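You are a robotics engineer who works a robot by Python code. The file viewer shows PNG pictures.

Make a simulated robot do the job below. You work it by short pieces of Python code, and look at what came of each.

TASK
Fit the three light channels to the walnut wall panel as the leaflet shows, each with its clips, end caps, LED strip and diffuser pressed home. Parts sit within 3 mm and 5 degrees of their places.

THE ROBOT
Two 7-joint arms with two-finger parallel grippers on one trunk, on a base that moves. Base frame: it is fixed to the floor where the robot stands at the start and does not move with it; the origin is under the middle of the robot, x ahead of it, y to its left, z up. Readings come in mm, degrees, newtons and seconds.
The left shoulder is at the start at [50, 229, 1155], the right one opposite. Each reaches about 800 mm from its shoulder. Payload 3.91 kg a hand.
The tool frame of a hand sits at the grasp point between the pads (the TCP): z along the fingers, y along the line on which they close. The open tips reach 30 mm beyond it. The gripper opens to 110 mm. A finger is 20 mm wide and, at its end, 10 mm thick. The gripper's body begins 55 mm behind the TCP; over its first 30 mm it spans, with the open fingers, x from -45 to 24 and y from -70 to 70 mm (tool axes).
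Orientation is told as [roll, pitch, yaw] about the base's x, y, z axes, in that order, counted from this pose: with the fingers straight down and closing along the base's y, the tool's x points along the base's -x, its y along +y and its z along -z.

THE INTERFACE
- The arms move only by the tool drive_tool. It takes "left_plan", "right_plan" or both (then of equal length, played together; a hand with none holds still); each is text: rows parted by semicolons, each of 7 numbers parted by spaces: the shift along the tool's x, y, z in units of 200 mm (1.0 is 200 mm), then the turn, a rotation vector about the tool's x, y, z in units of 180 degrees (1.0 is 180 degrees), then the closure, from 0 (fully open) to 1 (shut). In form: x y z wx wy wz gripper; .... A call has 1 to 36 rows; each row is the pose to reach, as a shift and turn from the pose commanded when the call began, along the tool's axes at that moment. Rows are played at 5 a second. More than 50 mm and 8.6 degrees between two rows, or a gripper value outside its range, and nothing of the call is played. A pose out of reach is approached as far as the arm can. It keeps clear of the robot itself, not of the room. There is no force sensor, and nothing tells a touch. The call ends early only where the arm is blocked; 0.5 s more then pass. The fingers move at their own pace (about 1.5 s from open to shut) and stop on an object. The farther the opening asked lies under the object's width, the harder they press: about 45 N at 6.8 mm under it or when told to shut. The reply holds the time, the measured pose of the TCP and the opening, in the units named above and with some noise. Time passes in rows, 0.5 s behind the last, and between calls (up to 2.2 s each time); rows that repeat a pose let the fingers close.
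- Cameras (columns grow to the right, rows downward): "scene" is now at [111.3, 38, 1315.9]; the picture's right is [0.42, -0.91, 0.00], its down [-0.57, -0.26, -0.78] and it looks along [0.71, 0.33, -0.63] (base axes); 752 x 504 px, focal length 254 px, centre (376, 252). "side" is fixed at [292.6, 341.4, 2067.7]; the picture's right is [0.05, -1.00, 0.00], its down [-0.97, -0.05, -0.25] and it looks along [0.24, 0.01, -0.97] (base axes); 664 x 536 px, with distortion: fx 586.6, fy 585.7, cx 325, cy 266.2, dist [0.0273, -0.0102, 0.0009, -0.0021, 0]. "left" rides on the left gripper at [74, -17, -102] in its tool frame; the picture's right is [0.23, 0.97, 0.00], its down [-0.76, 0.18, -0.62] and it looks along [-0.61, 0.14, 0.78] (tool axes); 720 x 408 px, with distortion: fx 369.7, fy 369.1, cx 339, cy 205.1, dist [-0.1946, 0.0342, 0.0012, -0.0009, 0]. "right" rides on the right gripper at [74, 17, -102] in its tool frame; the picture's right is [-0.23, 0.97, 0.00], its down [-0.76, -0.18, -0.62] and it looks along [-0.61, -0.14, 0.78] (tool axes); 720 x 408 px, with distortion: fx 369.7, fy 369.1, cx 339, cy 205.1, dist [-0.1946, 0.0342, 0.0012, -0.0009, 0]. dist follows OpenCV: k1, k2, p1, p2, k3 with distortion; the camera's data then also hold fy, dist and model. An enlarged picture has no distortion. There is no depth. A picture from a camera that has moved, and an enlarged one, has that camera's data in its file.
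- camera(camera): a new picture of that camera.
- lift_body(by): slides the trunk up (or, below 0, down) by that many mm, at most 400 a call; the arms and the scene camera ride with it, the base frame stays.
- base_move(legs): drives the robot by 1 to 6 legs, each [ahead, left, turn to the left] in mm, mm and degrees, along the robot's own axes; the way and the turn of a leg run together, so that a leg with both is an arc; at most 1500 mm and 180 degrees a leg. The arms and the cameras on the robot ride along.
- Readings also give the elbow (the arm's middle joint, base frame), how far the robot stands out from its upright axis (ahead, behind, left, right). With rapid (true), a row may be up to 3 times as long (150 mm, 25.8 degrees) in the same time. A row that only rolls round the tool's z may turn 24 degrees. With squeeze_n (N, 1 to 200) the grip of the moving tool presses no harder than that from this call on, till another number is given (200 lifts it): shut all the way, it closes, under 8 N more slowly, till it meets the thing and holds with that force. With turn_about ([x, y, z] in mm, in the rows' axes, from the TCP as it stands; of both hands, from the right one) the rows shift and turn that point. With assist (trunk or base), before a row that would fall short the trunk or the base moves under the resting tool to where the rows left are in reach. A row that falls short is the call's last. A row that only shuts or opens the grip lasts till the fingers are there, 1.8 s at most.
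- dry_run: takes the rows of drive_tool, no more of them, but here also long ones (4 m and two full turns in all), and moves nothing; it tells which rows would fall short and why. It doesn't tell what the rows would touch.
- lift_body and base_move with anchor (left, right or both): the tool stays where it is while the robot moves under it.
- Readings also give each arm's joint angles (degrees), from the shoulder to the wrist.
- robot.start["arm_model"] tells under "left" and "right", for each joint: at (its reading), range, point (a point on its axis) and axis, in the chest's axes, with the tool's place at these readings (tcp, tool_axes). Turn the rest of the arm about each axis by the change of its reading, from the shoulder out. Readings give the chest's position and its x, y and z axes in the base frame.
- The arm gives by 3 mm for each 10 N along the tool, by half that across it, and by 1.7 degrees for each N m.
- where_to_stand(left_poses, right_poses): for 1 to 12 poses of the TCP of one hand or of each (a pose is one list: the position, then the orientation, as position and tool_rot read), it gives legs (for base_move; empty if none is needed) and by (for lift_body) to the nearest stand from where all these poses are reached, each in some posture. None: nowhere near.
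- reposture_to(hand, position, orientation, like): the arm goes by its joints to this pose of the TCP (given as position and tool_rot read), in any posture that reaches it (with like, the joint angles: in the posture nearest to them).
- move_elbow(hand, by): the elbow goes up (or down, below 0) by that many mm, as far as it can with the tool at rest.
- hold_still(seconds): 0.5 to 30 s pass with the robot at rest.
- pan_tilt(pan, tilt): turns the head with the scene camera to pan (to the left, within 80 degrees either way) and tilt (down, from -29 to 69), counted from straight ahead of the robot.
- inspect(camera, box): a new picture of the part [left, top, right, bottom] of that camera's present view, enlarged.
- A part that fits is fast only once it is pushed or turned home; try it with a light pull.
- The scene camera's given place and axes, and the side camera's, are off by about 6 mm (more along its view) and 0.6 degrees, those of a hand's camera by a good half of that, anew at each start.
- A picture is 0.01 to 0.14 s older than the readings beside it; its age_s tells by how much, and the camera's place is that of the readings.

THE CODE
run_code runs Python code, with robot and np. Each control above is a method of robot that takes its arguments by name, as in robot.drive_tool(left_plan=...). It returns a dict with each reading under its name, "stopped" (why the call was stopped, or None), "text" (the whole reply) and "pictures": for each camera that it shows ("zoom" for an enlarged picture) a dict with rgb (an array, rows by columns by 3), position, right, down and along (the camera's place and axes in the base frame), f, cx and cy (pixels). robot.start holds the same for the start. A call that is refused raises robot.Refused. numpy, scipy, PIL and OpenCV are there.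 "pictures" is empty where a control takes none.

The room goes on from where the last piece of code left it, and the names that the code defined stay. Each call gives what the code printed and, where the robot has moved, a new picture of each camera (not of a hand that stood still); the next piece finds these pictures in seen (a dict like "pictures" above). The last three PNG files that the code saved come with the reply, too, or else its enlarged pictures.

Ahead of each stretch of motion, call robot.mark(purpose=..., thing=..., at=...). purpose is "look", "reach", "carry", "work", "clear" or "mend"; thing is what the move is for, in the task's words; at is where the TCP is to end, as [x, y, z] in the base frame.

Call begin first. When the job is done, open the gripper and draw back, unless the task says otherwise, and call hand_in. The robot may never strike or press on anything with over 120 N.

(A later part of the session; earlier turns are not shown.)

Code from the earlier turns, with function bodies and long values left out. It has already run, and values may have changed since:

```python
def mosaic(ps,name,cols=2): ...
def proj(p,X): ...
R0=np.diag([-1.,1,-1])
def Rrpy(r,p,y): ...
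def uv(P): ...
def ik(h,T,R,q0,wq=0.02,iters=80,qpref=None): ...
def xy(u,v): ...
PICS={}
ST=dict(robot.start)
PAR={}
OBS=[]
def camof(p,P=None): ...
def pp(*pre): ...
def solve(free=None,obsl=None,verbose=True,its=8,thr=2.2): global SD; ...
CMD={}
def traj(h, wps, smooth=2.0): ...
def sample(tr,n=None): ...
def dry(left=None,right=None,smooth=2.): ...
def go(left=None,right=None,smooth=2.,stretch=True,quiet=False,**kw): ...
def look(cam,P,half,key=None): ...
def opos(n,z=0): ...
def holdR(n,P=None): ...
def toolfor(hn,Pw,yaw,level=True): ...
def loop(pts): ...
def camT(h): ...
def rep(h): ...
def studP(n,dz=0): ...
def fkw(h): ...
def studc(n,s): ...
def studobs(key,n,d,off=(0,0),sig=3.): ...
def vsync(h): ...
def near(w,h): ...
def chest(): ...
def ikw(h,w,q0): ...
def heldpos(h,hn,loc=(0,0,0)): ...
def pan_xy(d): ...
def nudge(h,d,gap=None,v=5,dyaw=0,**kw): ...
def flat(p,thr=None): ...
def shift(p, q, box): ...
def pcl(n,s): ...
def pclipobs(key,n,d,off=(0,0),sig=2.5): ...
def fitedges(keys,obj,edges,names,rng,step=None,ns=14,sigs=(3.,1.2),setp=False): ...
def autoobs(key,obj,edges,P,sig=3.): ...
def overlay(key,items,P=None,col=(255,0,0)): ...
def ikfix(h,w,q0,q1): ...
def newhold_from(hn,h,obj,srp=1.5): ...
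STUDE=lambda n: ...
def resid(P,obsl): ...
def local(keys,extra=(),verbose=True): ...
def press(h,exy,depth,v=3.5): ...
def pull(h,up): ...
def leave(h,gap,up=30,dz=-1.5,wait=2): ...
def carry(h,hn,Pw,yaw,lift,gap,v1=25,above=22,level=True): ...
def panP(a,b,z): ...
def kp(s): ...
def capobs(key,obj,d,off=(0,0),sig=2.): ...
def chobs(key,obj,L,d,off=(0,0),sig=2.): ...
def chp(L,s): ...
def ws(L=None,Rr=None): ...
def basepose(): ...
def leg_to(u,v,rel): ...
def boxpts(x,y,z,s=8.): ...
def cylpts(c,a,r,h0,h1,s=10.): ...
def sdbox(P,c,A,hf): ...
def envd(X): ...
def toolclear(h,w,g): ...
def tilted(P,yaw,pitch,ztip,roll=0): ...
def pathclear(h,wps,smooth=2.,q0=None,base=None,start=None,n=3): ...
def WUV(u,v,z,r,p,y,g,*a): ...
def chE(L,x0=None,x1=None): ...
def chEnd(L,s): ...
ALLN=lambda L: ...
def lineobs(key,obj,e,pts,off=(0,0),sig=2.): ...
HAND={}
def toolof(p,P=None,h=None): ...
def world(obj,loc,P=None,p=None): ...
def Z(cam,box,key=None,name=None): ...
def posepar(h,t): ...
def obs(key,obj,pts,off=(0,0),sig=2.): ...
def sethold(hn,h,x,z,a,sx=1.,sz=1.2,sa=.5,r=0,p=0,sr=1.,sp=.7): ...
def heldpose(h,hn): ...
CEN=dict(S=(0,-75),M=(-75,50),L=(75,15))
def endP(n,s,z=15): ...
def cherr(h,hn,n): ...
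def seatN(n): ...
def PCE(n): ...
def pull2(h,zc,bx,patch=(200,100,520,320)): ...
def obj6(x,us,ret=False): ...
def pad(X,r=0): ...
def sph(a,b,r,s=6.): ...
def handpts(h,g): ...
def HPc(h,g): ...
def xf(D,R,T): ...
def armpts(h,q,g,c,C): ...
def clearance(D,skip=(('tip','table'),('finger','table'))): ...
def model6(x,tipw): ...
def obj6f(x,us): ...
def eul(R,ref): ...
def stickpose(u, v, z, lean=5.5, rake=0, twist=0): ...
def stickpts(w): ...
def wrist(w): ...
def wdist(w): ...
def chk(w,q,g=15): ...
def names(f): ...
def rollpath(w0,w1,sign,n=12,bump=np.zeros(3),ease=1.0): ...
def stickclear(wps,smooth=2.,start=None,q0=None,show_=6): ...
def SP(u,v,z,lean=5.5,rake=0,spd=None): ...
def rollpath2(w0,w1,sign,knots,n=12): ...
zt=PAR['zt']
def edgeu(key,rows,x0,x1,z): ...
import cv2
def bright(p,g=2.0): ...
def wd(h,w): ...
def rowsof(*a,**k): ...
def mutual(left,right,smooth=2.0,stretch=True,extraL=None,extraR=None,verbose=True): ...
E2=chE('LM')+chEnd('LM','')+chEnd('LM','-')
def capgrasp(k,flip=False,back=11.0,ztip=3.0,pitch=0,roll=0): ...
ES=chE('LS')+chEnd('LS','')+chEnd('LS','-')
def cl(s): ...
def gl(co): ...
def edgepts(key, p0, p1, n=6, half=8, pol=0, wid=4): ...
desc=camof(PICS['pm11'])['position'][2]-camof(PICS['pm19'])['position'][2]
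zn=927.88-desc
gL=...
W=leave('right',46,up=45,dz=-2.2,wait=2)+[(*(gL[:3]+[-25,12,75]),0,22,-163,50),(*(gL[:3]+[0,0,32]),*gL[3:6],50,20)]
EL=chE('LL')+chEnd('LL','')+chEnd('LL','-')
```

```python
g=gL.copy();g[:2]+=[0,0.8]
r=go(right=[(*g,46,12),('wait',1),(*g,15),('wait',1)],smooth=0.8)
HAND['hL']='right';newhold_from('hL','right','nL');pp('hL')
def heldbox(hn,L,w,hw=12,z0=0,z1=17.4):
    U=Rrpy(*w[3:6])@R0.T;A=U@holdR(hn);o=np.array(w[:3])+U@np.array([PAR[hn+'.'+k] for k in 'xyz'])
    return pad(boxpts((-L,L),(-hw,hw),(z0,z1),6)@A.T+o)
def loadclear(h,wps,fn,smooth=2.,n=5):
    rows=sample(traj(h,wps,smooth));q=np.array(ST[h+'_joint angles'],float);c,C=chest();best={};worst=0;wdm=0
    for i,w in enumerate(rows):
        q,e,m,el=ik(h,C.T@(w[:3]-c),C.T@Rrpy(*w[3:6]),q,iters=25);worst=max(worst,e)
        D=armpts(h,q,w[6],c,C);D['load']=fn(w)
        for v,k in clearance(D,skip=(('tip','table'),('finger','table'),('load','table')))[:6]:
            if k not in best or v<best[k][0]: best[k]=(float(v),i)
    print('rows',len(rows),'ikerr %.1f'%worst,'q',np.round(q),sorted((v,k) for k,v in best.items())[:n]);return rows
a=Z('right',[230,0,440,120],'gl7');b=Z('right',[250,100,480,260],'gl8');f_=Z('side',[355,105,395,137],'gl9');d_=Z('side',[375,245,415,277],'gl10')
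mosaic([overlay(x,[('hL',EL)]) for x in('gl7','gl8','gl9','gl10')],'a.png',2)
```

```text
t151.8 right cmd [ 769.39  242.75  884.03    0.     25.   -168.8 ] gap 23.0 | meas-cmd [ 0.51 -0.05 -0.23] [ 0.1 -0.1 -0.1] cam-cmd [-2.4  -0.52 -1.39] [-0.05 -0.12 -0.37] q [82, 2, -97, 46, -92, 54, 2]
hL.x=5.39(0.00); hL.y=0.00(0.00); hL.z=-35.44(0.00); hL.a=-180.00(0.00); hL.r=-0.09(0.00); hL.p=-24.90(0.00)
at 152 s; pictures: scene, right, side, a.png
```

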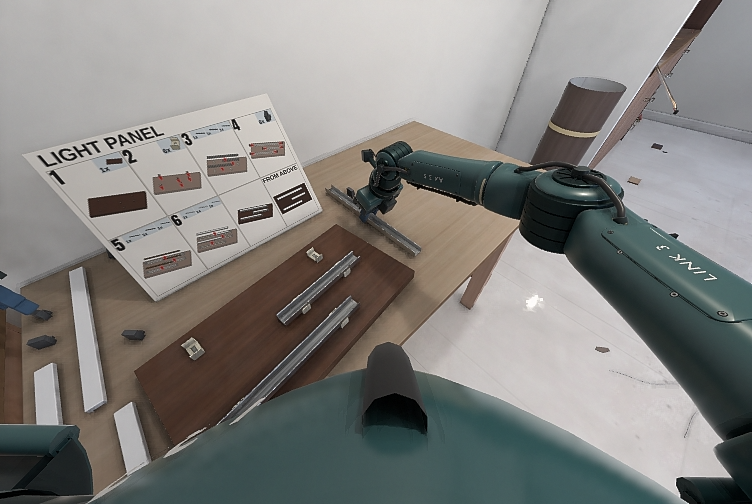

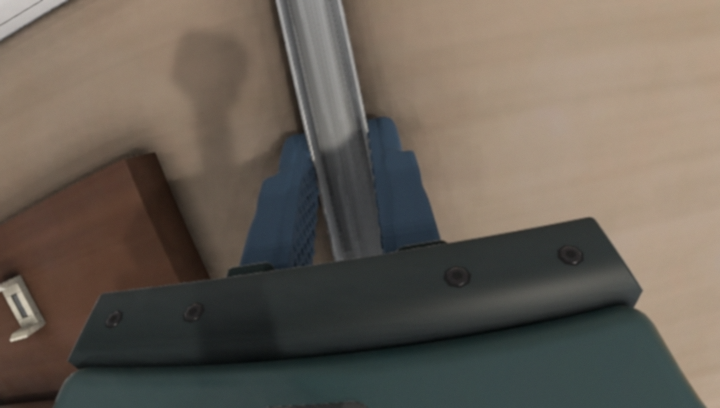

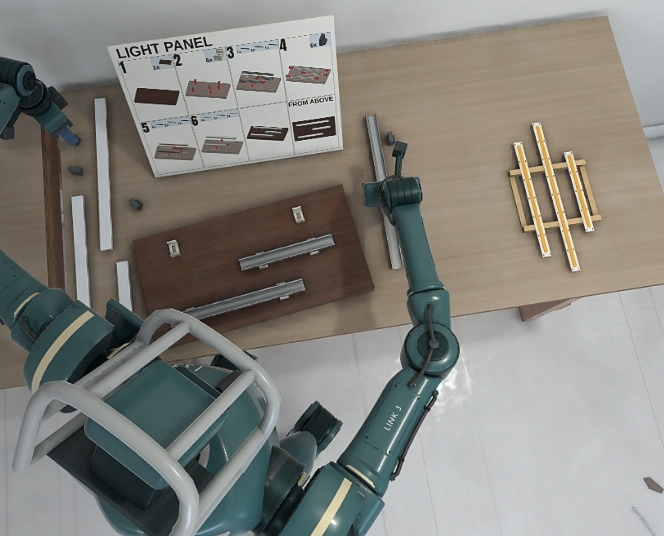

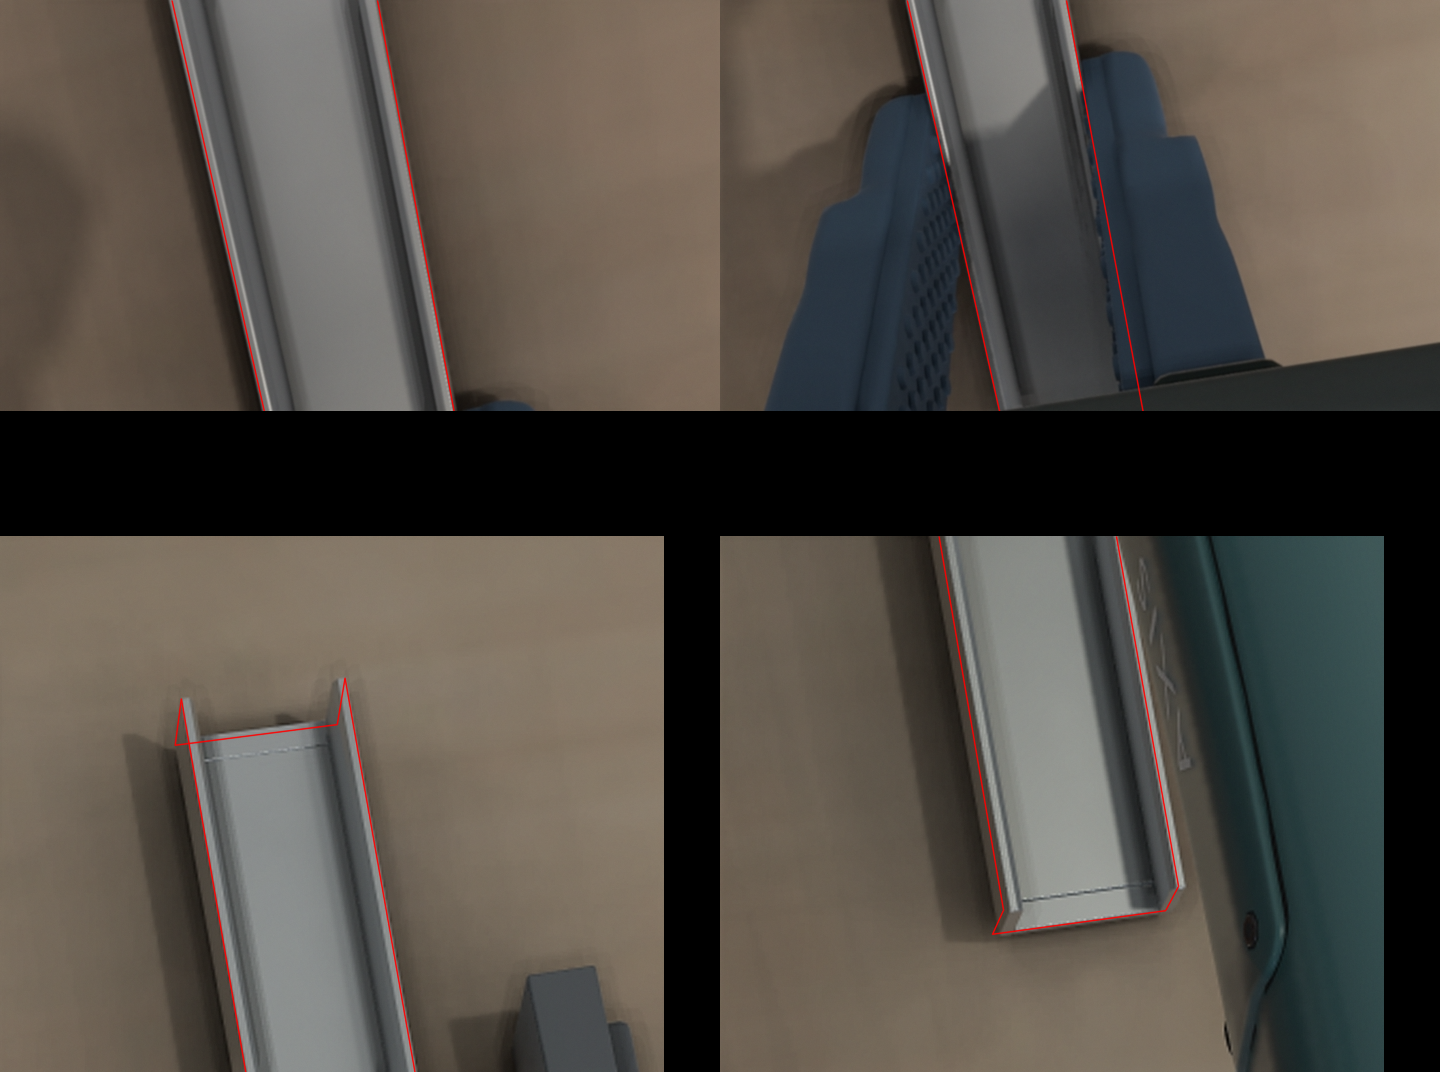

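```python
chobs('gl9','hL','LL',{'++t':(182,699),'+-t':(345,678)},(0,536),sig=2.5)
chobs('gl10','hL','LL',{'-+t':(1009,910),'--t':(1185,886),'--b':(1171,911)},(720,536),sig=2.5)
eL=edgepts('gl7',(174,10),(261,400),half=5,pol=-1);eR=edgepts('gl7',(380,10),(453,400),half=5,pol=1)
lineobs('gl7','hL',chE('LL')[0],[tuple(p) for p in eL]);lineobs('gl7','hL',chE('LL')[1],[tuple(p) for p in eR])
solve(verbose=False);pp('hL')
def HW(hn,h,u,v,z,yaw,gap=15,*a): return (*near(toolfor(hn,np.r_[xy(u,v),z],yaw,True),h)[:6],gap,*a)
wL=near(toolfor('hL',panP(*CEN['L'],0)+[0,0,PAR['H']+5],PAR['pan.a']+90,True),'right');print(wL)
c0=CMD['right']
W=[(c0[0],c0[1],c0[2]+45,*c0[3:6],15,22),HW('hL','right',280,75,zt+78,20),HW('hL','right',235,140,zt+82,50),HW('hL','right',235,290,zt+80,88),(*(np.array(wL[:3])+[0,0,28]),*wL[3:6],15),(*wL[:6],15,12)]
rows=loadclear('right',W,lambda w:heldbox('hL',180,w))
print([(np.round(uv(w[:3])).tolist(),round(heldbox('hL',180,w)[:,2].min()-zt)) for w in rows])
dry(right=W)
```

```text
hL.x=5.30(0.92); hL.y=-0.16(0.32); hL.z=-35.02(0.87); hL.a=-179.86(0.13); hL.r=-0.25(0.91); hL.p=-24.90(0.30)
[661.57 543.07 927.23   0.28  24.89 -70.87]
rows 19 ikerr 0.0 q [ 82. -21. -91.  49. -73.  78. -74.] [((8.9, 4), ('load', 'board')), ((46.9, 6), ('load', 'strut')), ((79.8, 0), ('body', 'table')), ((110.6, 0), ('tip', 'board')), ((120.1, 0), ('flange', 'table'))]
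[([291.0, 77.0], 6), ([291.0, 77.0], 21), ([287.0, 77.0], 44), ([276.0, 77.0], 66), ([262.0, 86.0], 78), ([250.0, 101.0], 80), ([239.0, 117.0], 81), ([231.0, 136.0], 82), ([228.0, 162.0], 82), ([229.0, 193.0], 81), ([230.0, 223.0], 81), ([231.0, 254.0], 80), ([234.0, 288.0], 79), ([239.0, 328.0], 77), ([244.0, 368.0], 73), ([247.0, 390.0], 66), ([248.0, 394.0], 55), ([248.0, 394.0], 47), ([248.0, 394.0], 44)]
19 rows: every row is in reach
at 152 s; pictures: scene, side
```

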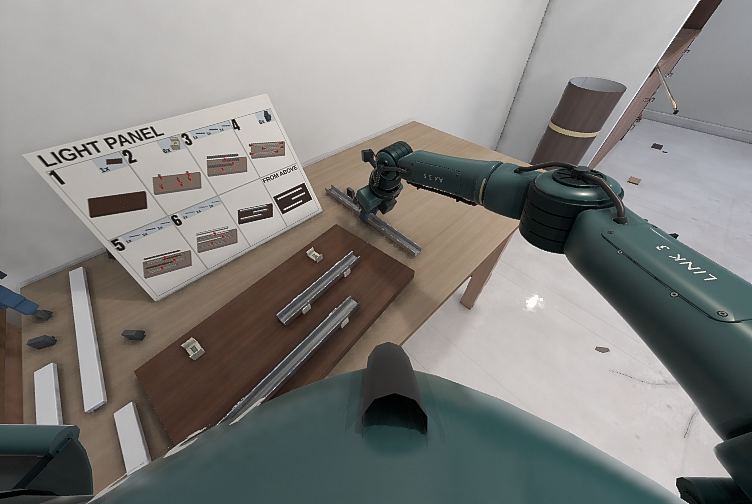

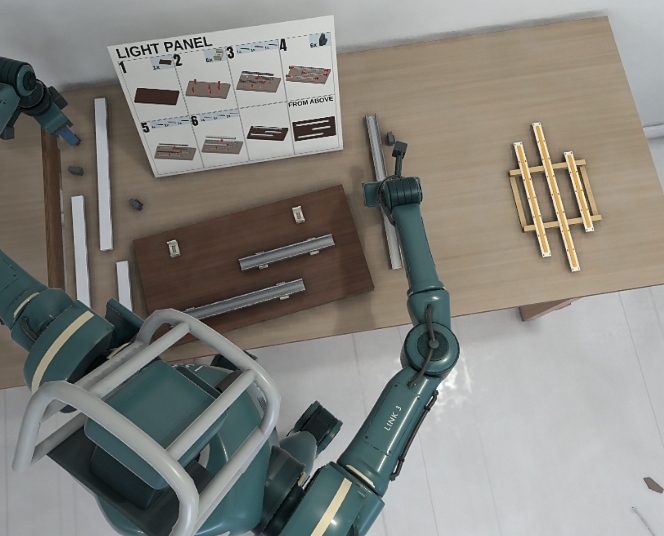

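```python
W=[(c0[0],c0[1],c0[2]+42,*c0[3:6],15,22),HW('hL','right',238,66,zt+78,14),HW('hL','right',212,135,zt+82,50),HW('hL','right',230,290,zt+80,88),(*(np.array(wL[:3])+[0,0,28]),*wL[3:6],15),(*wL[:6],15,12)]
rows=loadclear('right',W,lambda w:heldbox('hL',180,w))
mn=min(clearance({'load':heldbox('hL',180,w)},skip=(('load','table'),))[0][0] for w in rows);print(mn)
if mn>20:
    robot.mark(purpose='carry',thing='long channel',at=[float(x) for x in wL[:3]])
    r=go(right=W)
```

```text
rows 20 ikerr 0.0 q [ 82. -21. -91.  49. -73.  78. -74.] [((43.8, 5), ('load', 'board')), ((71.4, 7), ('load', 'strut')), ((79.8, 0), ('body', 'table')), ((110.6, 0), ('tip', 'board')), ((120.2, 0), ('flange', 'table'))]
43.8
t156.2 right cmd [661.57 543.07 927.23   0.28  24.89 -70.87] gap 23.0 | meas-cmd [ 0.03 -0.17 -1.43] [-0.08 -0.09 -0.33] cam-cmd [-1.73 -0.08 -2.34] [-0.02 -0.06 -0.4 ] q [81, -20, -90, 49, -75, 79, -74]
at 156 s; pictures: scene, right, side
```

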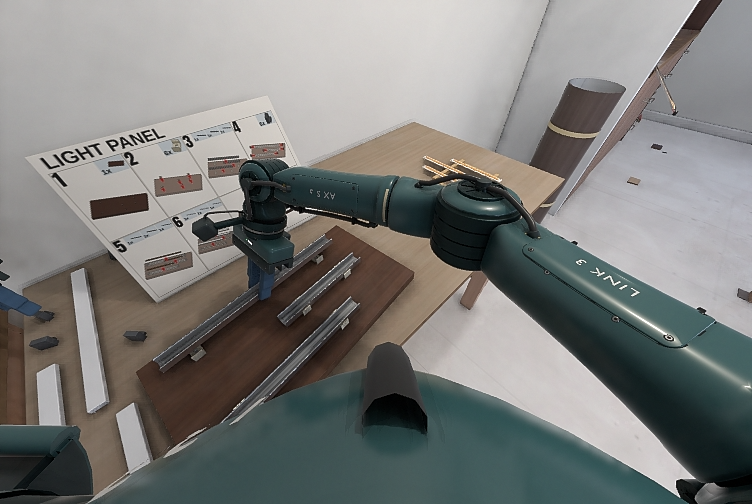

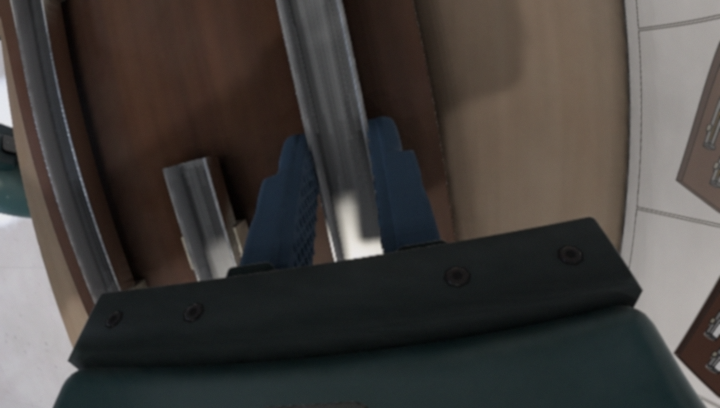

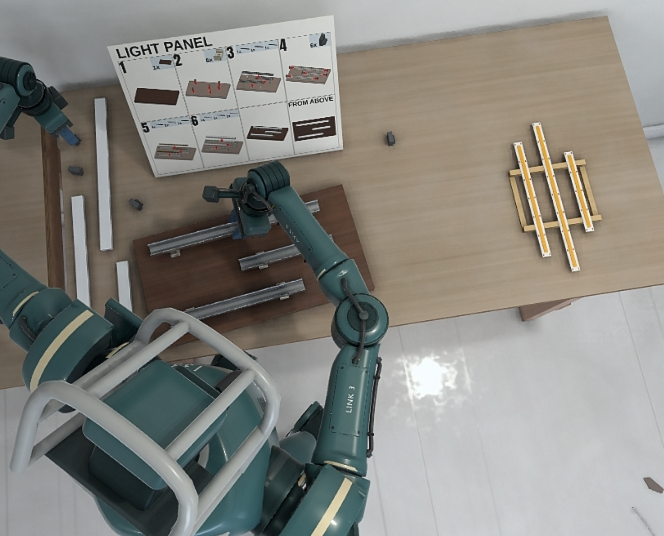

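```python
a=Z('scene',[145,335,215,382],'pl1');b=Z('scene',[295,232,345,266],'pl2');c_=Z('side',[143,230,188,266],'pl3');d_=Z('side',[293,192,328,220],'pl4');e_=Z('right',[140,140,280,220],'pl5');f_=Z('right',[230,0,440,120],'pl6')
mosaic([a,b,bright(c_,1.4),bright(d_,1.4),bright(e_,1.7),f_],'a.png',2)
```

```text
at 156 s; pictures: a.png
```

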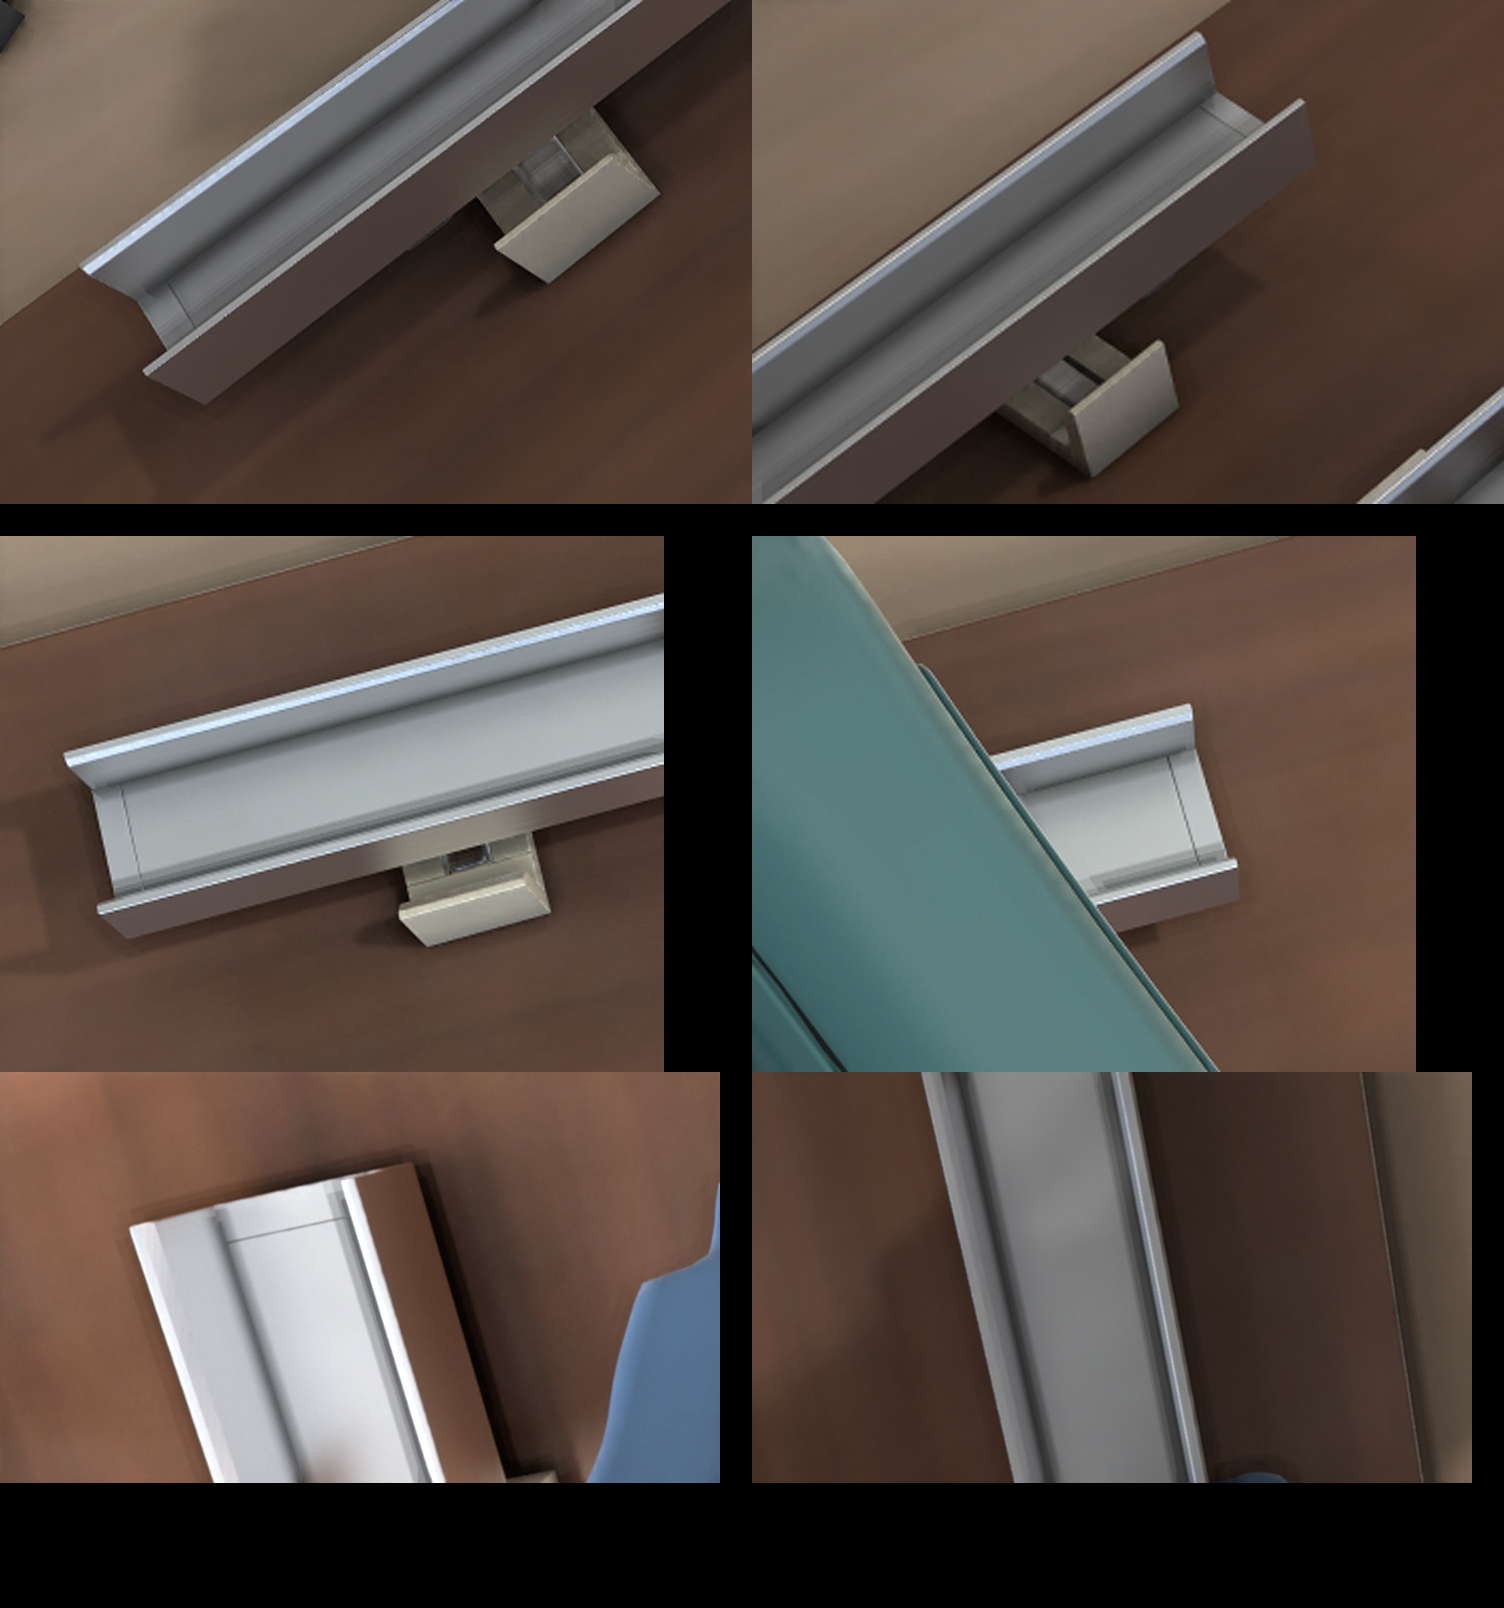

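```python
chobs('pl1','hL','LL',{'+-t':(80,265),'++t':(145,375),'++b':(205,404)},sig=2.5)
pclipobs('pl1','L1',{'t-+':(496,248),'t--':(615,157),'b-+':(548,283),'b--':(659,193)})
chobs('pl2','hL','LL',{'--t':(1198,32),'-+t':(1304,102),'-+b':(1315,164)},(752,0),sig=2.5)
pclipobs('pl2','L2',{'t--':(1163,343),'t-+':(1075,414),'b-+':(1091,478),'b--':(1179,406)},(752,0))
chobs('pl3','hL','LL',{'+-t':(64,753),'++t':(99,914),'++b':(129,939)},(0,536),sig=2.5)
pclipobs('pl3','L1',{'t-+':(400,919),'t--':(524,886),'b-+':(428,946),'b--':(550,912)},(0,536))
chobs('pl4','hL','LL',{'--t':(1191,704),'-+t':(1237,868),'-+b':(1239,900)},(752,536),sig=2.5)
chobs('pl5','fS','LS',{'--t':(130,1227),'-+t':(355,1178),'-+b':(414,1162)},(0,1072),sig=2.5)
eL=edgepts('pl6',(172,10),(260,400),half=5,pol=-1);eR=edgepts('pl6',(380,10),(453,400),half=5,pol=1)
lineobs('pl6','hL',chE('LL')[0],[tuple(p) for p in eL]);lineobs('pl6','hL',chE('LL')[1],[tuple(p) for p in eR])
solve();pp('hL');e,dy,pit,rol=cherr('right','hL','L');pp('fS')
```

```text
rms 0.50 it 4
  big r3 hF ('-sa', 'sb', 'tb') [-5.05  1.46]
  big r4d cD ('-A', 'B', 'H') [-2.54 -4.72]
  big sc_nLa nL ('-LL', '-NW', 'NB') [6.76 1.73]
  big side30a pan ('S1a-A', 'S1b+B', 'PT+H') [1.47 4.18]
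  big side30a pan ('S1a-A', 'S1b-B', 'PT+H') [-0.47  4.38]
hL.x=4.62(0.50); hL.y=-0.06(0.24); hL.z=-35.06(0.59); hL.a=-179.84(0.09); hL.r=-0.28(0.64); hL.p=-24.83(0.16)
err a,b,z [ 0.48 -0.35 18.32] yaw -0.28 nose-up -0.04 roll 0.11
fS.x=616.70(0.44); fS.y=442.57(0.42); fS.a=-70.74(0.16); fS.z=24.75(0.58)
at 156 s; pictures: none, as the robot has not moved
```

```python
bdir=np.array([-np.sin(np.radians(PAR['pan.a'])),np.cos(np.radians(PAR['pan.a'])),0]);adir=np.array([bdir[1],-bdir[0],0])
c1=CMD['right'].copy();zhovL=c1[2];c1[:2]-=e[:2];c1[5]-=dy
c2=c1.copy();c2[2]-=e[2]-2.5;c3=c1.copy();c3[2]-=e[2]+11;c3[:3]+=2.5*bdir
robot.mark(purpose='work',thing='long channel (press into its clips)',at=[float(x) for x in c2[:3]])
r=go(right=[(*c1,1.5),(*c2,3.5),(*c3,3.5),('wait',1)],smooth=0.5)
a=Z('scene',[145,335,215,382],'pl7');b=Z('scene',[295,232,345,266],'pl8');c_=Z('side',[143,230,188,266],'pl9');d_=Z('side',[293,192,328,220],'pl10');e_=Z('right',[120,140,280,231],'pl11');f_=Z('right',[230,0,440,120],'pl12')
k=seatN('L')
mosaic([overlay(x,[('fL',EL),('fS',ES)]) for x in('pl7','pl8','pl9','pl10','pl11','pl12')],'a.png',2);cherr('right','hL','L')
```

```text
t158.5 right cmd [660.18 545.61 897.91   0.28  24.89 -70.6 ] gap 23.0 | meas-cmd [ 0.72 -3.61 12.09] [-0.08  0.11 -0.2 ] cam-cmd [-1.93 -2.02  9.91] [-0.16  0.2  -0.43] q [79, -21, -92, 47, -75, 78, -76]
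err a,b,z [-0.92 -0.15  2.63] yaw 0.11 nose-up 0.17 roll 0.10
at 159 s; pictures: scene, right, side, a.png
```

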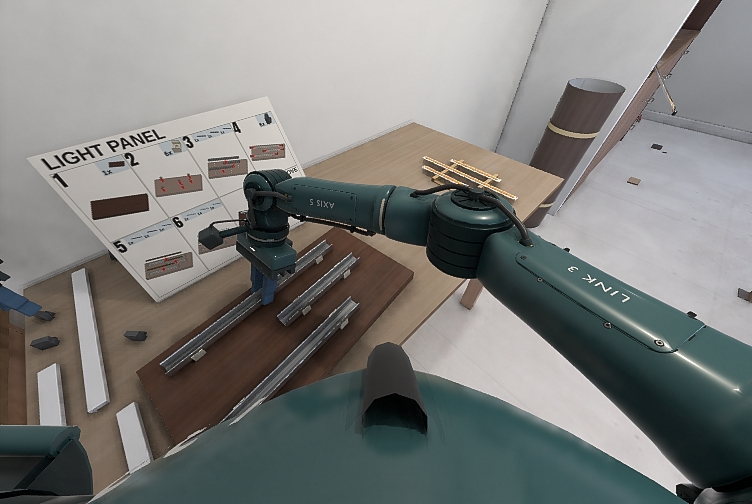

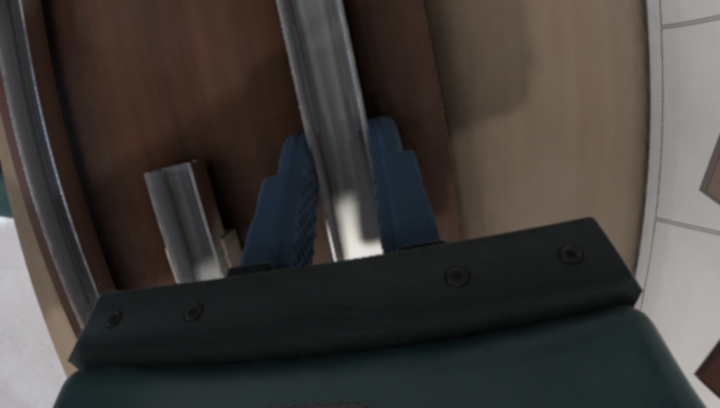

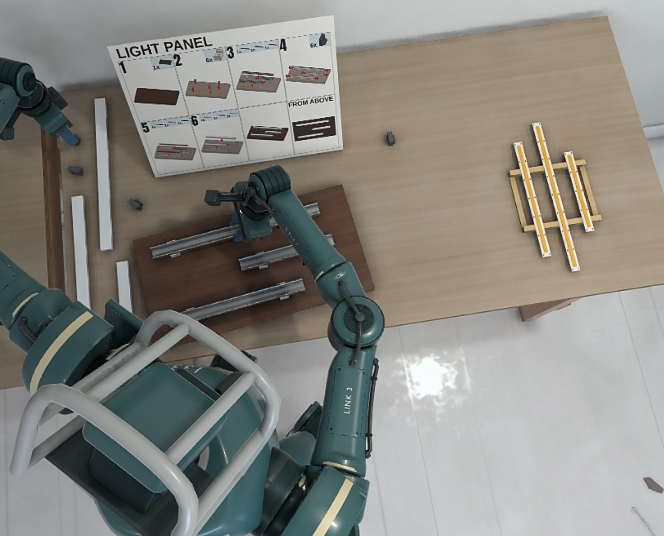

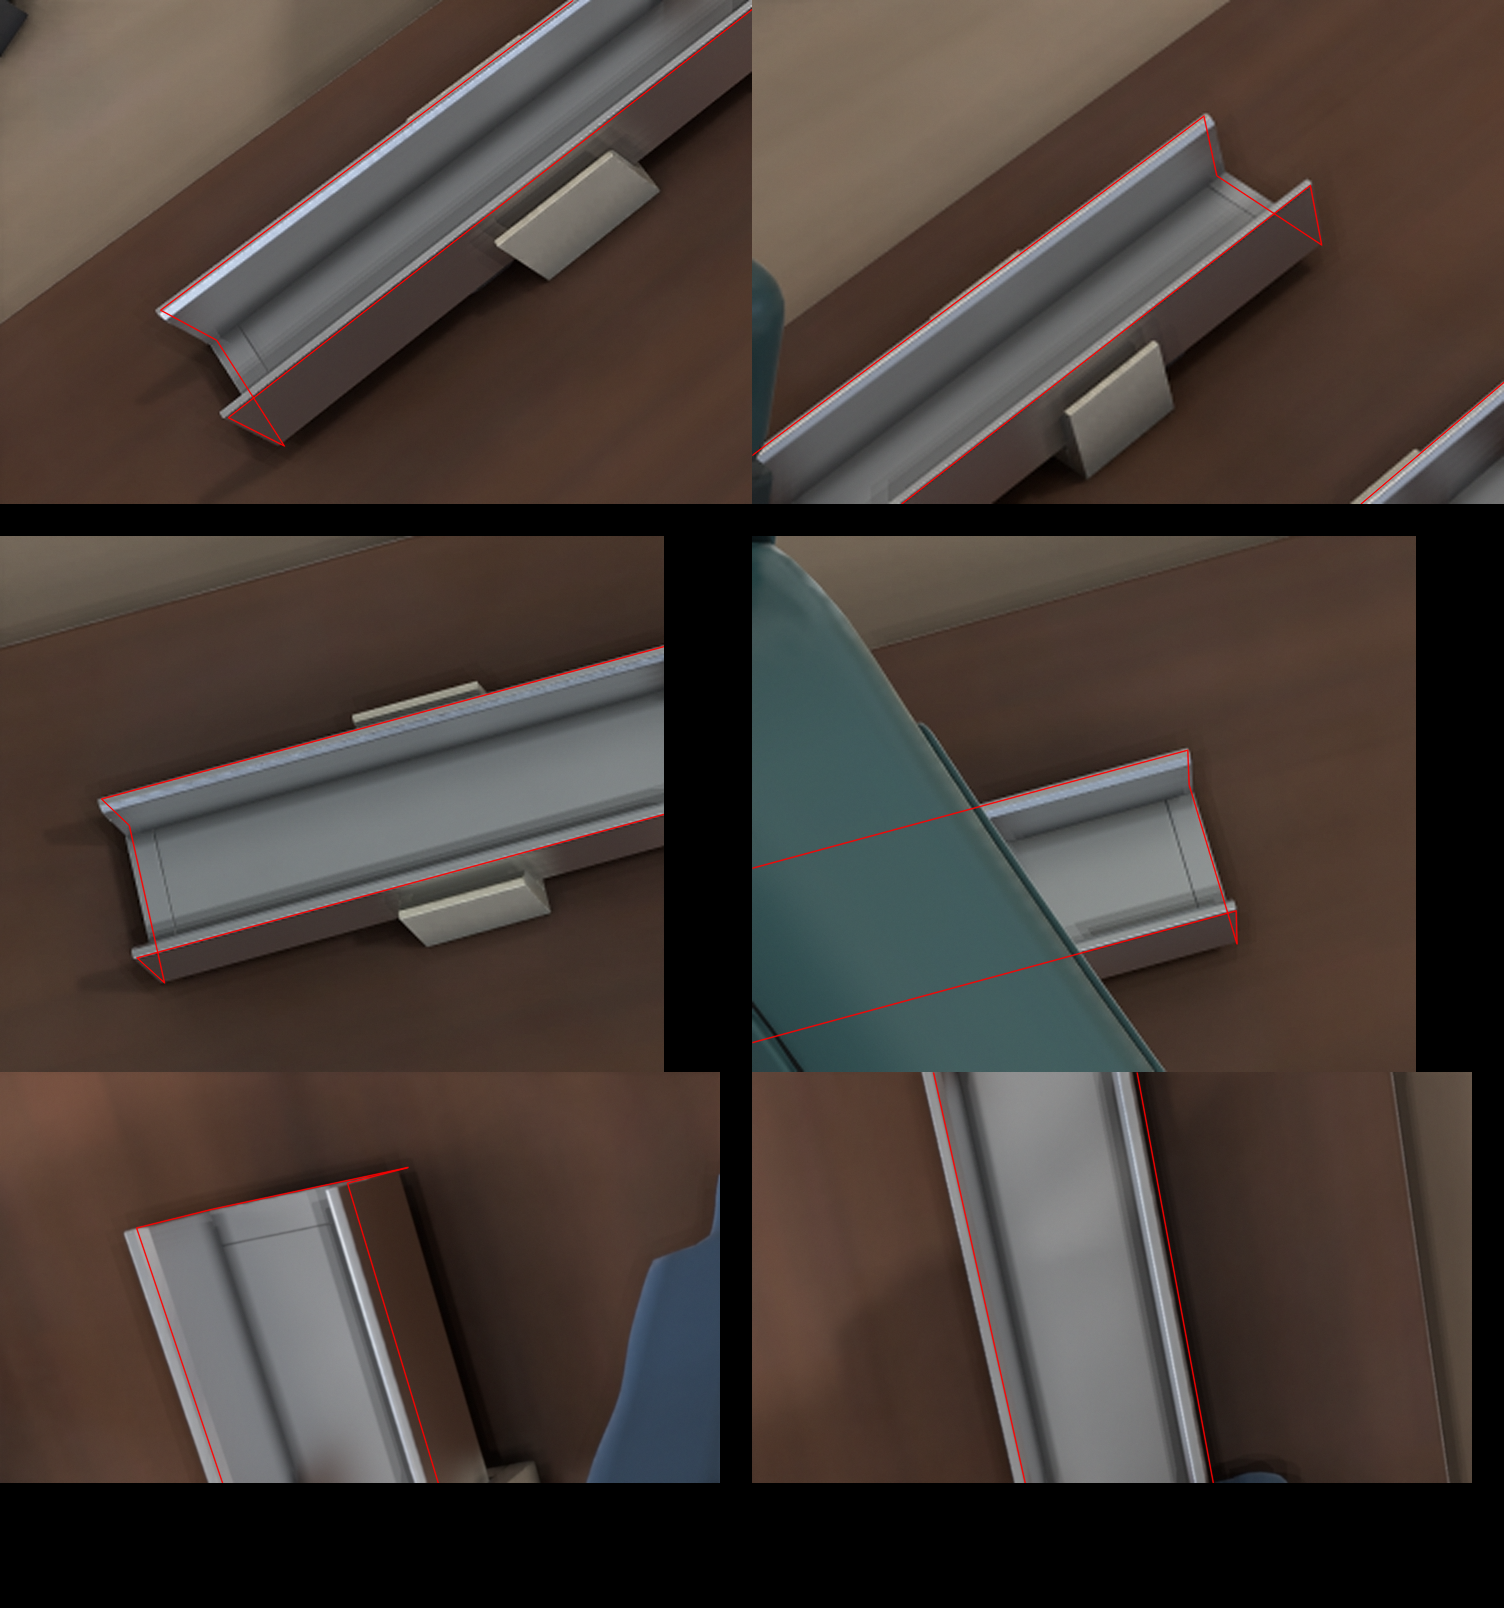

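```python
for ob in ('hL',):
    chobs('pl7',ob,'LL',{'+-t':(156,310),'++t':(222,416),'++b':(281,446)},sig=2.5)
    chobs('pl8',ob,'LL',{'--t':(1206,113),'-+t':(1311,183),'-+b':(1321,244)},(752,0),sig=2.5)
    chobs('pl9',ob,'LL',{'+-t':(98,799),'++t':(133,958),'++b':(163,983)},(0,536),sig=2.5)
    chobs('pl10',ob,'LL',{'--t':(1189,748),'-+t':(1236,910),'-+b':(1238,943)},(752,536),sig=2.5)
pclipobs('pl7','L1',{'t-+':(497,245),'t--':(615,154),'b-+':(548,280),'b--':(659,190)})
pclipobs('pl8','L2',{'t--':(1158,344),'t-+':(1071,415),'b-+':(1087,478),'b--':(1174,407)},(752,0))
pclipobs('pl9','L1',{'t++':(352,716),'t+-':(477,681)},(0,536))
chobs('pl11','fS','LS',{'--t':(124,1233),'-+t':(338,1187),'-+b':(399,1171)},(0,1072),sig=2.5)
solve(verbose=False);pp('hL');e2,dy,pit,rol=cherr('right','hL','L')
desc=camof(PICS['pl5'])['position'][2]-camof(PICS['pl11'])['position'][2];znL=zhovL-desc;print(desc,znL)
c4=c1.copy();c4[2]=znL+2.2;c4[:3]-=0.45*bdir
robot.mark(purpose='work',thing='long channel (light pull to check it)',at=[float(x) for x in c4[:3]])
r=go(right=[(*c4,6),('wait',1)],smooth=0.5)
e_=Z('right',[120,140,280,231],'pl13');print('shift px',shift(PICS['pl11'],e_,(100,80,430,260)))
a=Z('side',[143,230,188,266],'pl14');print(shift(PICS['pl9'],a,(80,240,200,460)))
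```

```text
hL.x=4.66(0.46); hL.y=-0.09(0.22); hL.z=-35.25(0.55); hL.a=-179.85(0.08); hL.r=-0.29(0.52); hL.p=-24.84(0.13)
err a,b,z [-0.31  0.02  1.41] yaw 0.08 nose-up 0.15 roll 0.10
16.79753184195397 910.4303513685486
t159.6 right cmd [661.15 542.82 912.63   0.28  24.89 -70.6 ] gap 23.0 | meas-cmd [-0.25 -0.82 -2.63] [-0.08  0.11 -0.2 ] cam-cmd [-2.99  0.83 -4.81] [-0.16  0.18 -0.43] q [79, -21, -91, 48, -75, 78, -76]
shift px [ 0.12 -0.2   1.  ]
[0.15 0.21 1.  ]
at 160 s; pictures: scene, side, 708_zoom.png, 709_zoom.png
```

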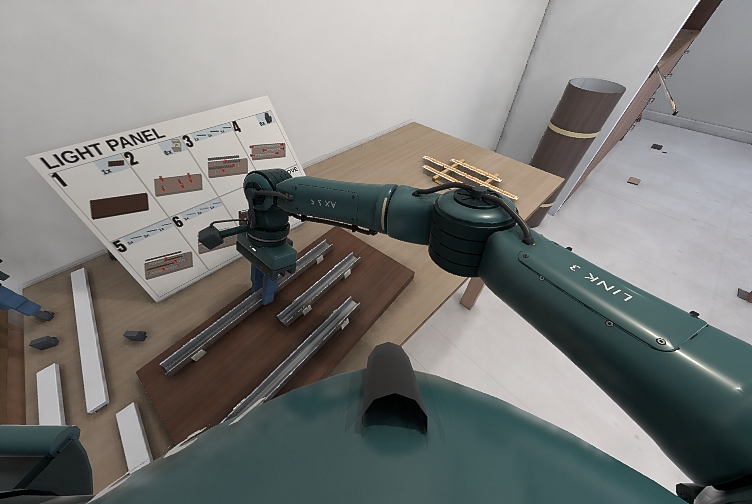

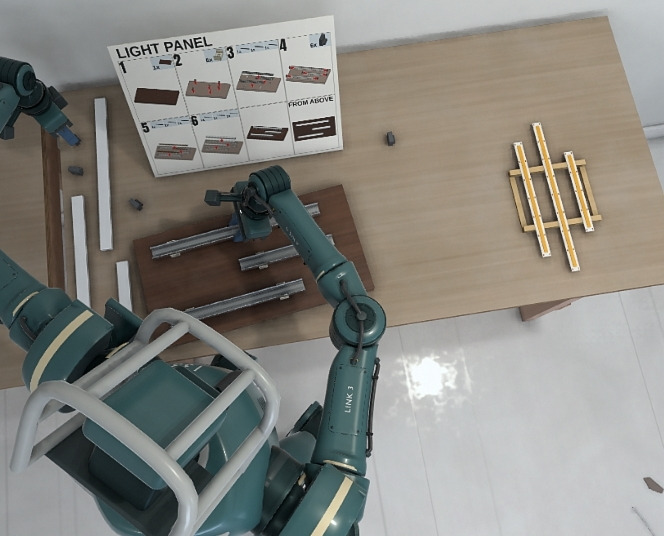

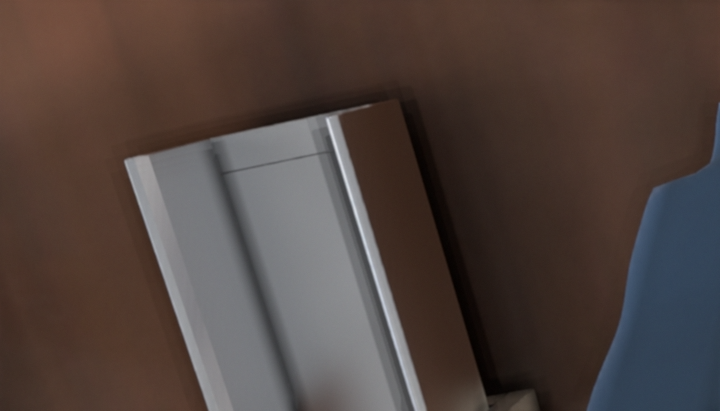

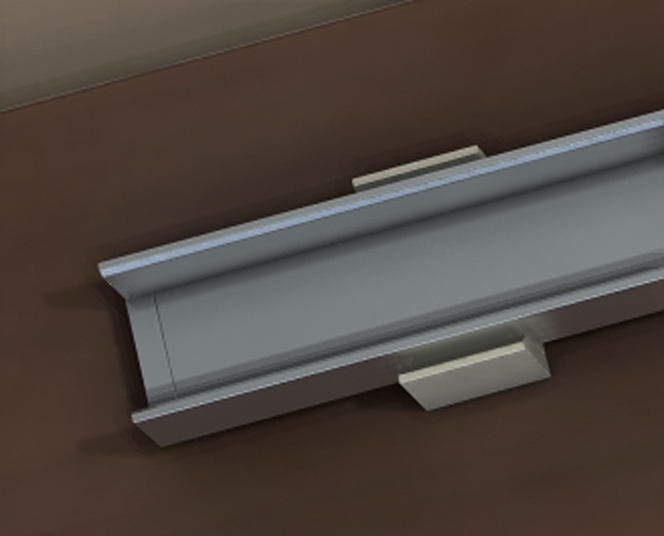

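```python
def boxE(x0,x1,y0,y1,z0,z1):
    V=[(x,y,z) for x in(x0,x1) for y in(y0,y1) for z in(z0,z1)]
    return [(V[i],V[j]) for i in range(8) for j in range(i+1,8) if sum(V[i][k]!=V[j][k] for k in range(3))==1]
CAPE=boxE('-CD',0,'-CW','CW',0,'CH')
print([(k,[n for n in ('k1','k2','k3','k4','k5','k6','k7') if any(o_[1]==n and o_[0]==k for o_ in OBS)]) for k in PICS if any(o_[0]==k and str(o_[1]).startswith('k') for o_ in OBS)])
```

```text
[('l20a', ['k1']), ('l20b', ['k5']), ('l20c', ['k3']), ('l20d', ['k2']), ('side_k4', ['k4']), ('side_k3', ['k3']), ('sc_k3', ['k3']), ('r22b', ['k4']), ('l23e', ['k6']), ('l23h', ['k5']), ('l24b', ['k1']), ('l24c', ['k2']), ('sc28', ['k3']), ('k56b', ['k5', 'k7']), ('k2s', ['k2']), ('k3s', ['k3'])]
at 160 s; pictures: none, as the robot has not moved
```

```python
def ovb(key,items,g=2.0):
    old=PICS[key]['rgb'];PICS[key]['rgb']=np.clip(old.astype(float)*g,0,255).astype(np.uint8)
    try: o=overlay(key,items)
    finally: PICS[key]['rgb']=old
    return o
def crop(o,key,obj,half=22,size=500):
    p=camof(PICS[key]);cc=proj(p,world(obj,(0,0,9)))[0];s=p['f']*half/np.linalg.norm(world(obj,(0,0,9))-p['position'])
    M=np.array([[size/(2*s),0,size/2-cc[0]*size/(2*s)],[0,size/(2*s),size/2-cc[1]*size/(2*s)]])
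    return M
def capview(key,obj,edges,half=20,size=500,g=2.0):
    M=crop(None,key,obj,half,size);im=cv2.warpAffine(np.clip(PICS[key]['rgb'].astype(float)*g,0,255).astype(np.uint8),M,(size,size),flags=cv2.INTER_CUBIC);p=camof(PICS[key])
    for a,b in edges:
        A=proj(p,world(obj,a))[0];B=proj(p,world(obj,b))[0];A=M@np.r_[A,1];B=M@np.r_[B,1]
        cv2.line(im,tuple((A*16).astype(int)),tuple((B*16).astype(int)),(255,0,0),1,cv2.LINE_AA,4)
    return {'rgb':im}
PL=boxE(0,5.5,-9.4,9.4,2.2,9)
mosaic([capview(k,o,CAPE+PL) for k,o in [('k56b','k5'),('k56b','k7'),('l23h','k5'),('l24b','k1'),('l24c','k2'),('l20c','k3'),('l20d','k2'),('r22b','k4'),('l20b','k5')]],'a.png',3)
```

```text
at 160 s; pictures: a.png
```

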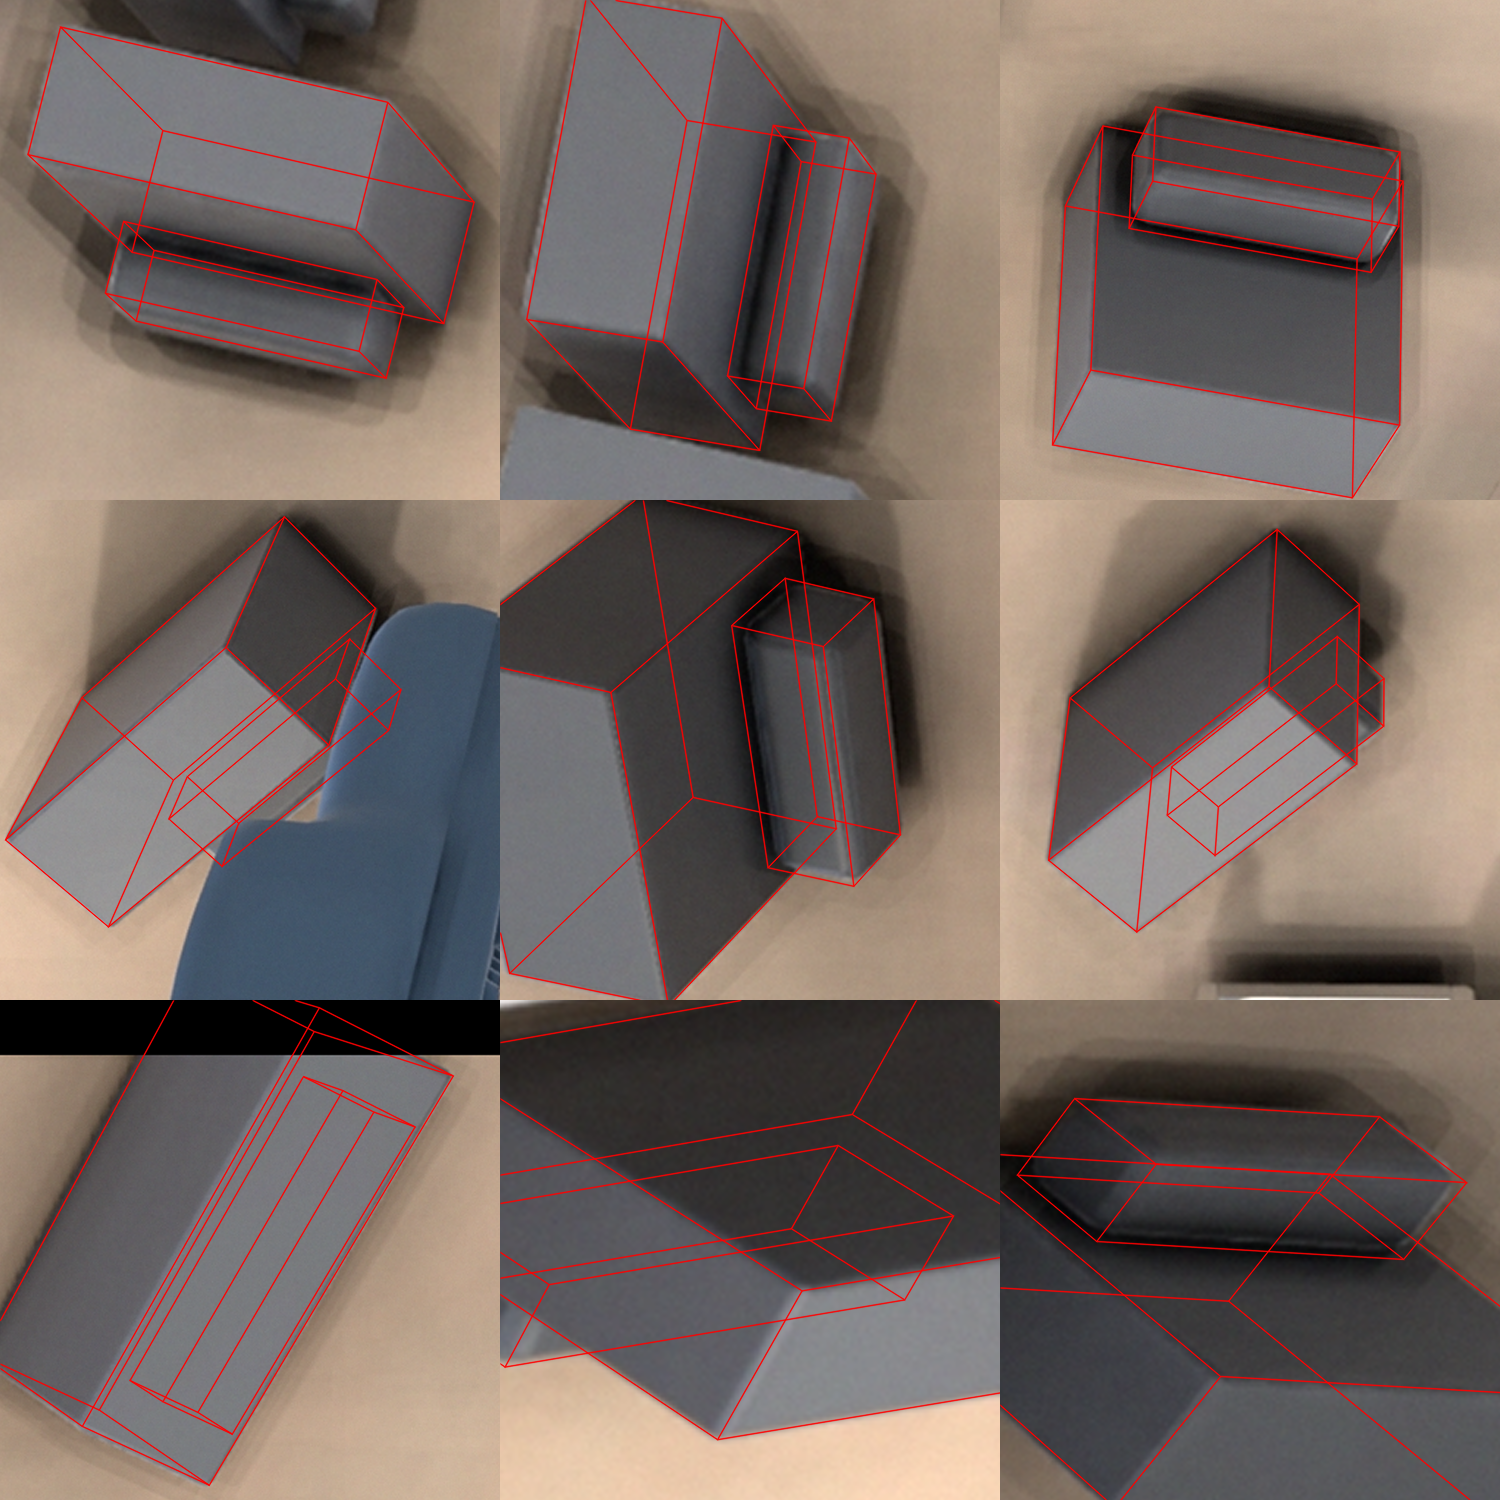

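```python
a=look('left',world('k1',(-4,0,10)),28,'k1h');b=look('left',world('k2',(-4,0,10)),28,'k2h')
mosaic([bright(a),ovb('k1h',[('k1',CAPE)]),bright(b),ovb('k2h',[('k2',CAPE)])],'a.png',2);print(ST['left_position'],CMD['left'])
```

```text
[856.6, 938.2, 923.9] [854.8  940.85 924.33   0.     0.   -43.11  46.  ]
at 160 s; pictures: a.png
```

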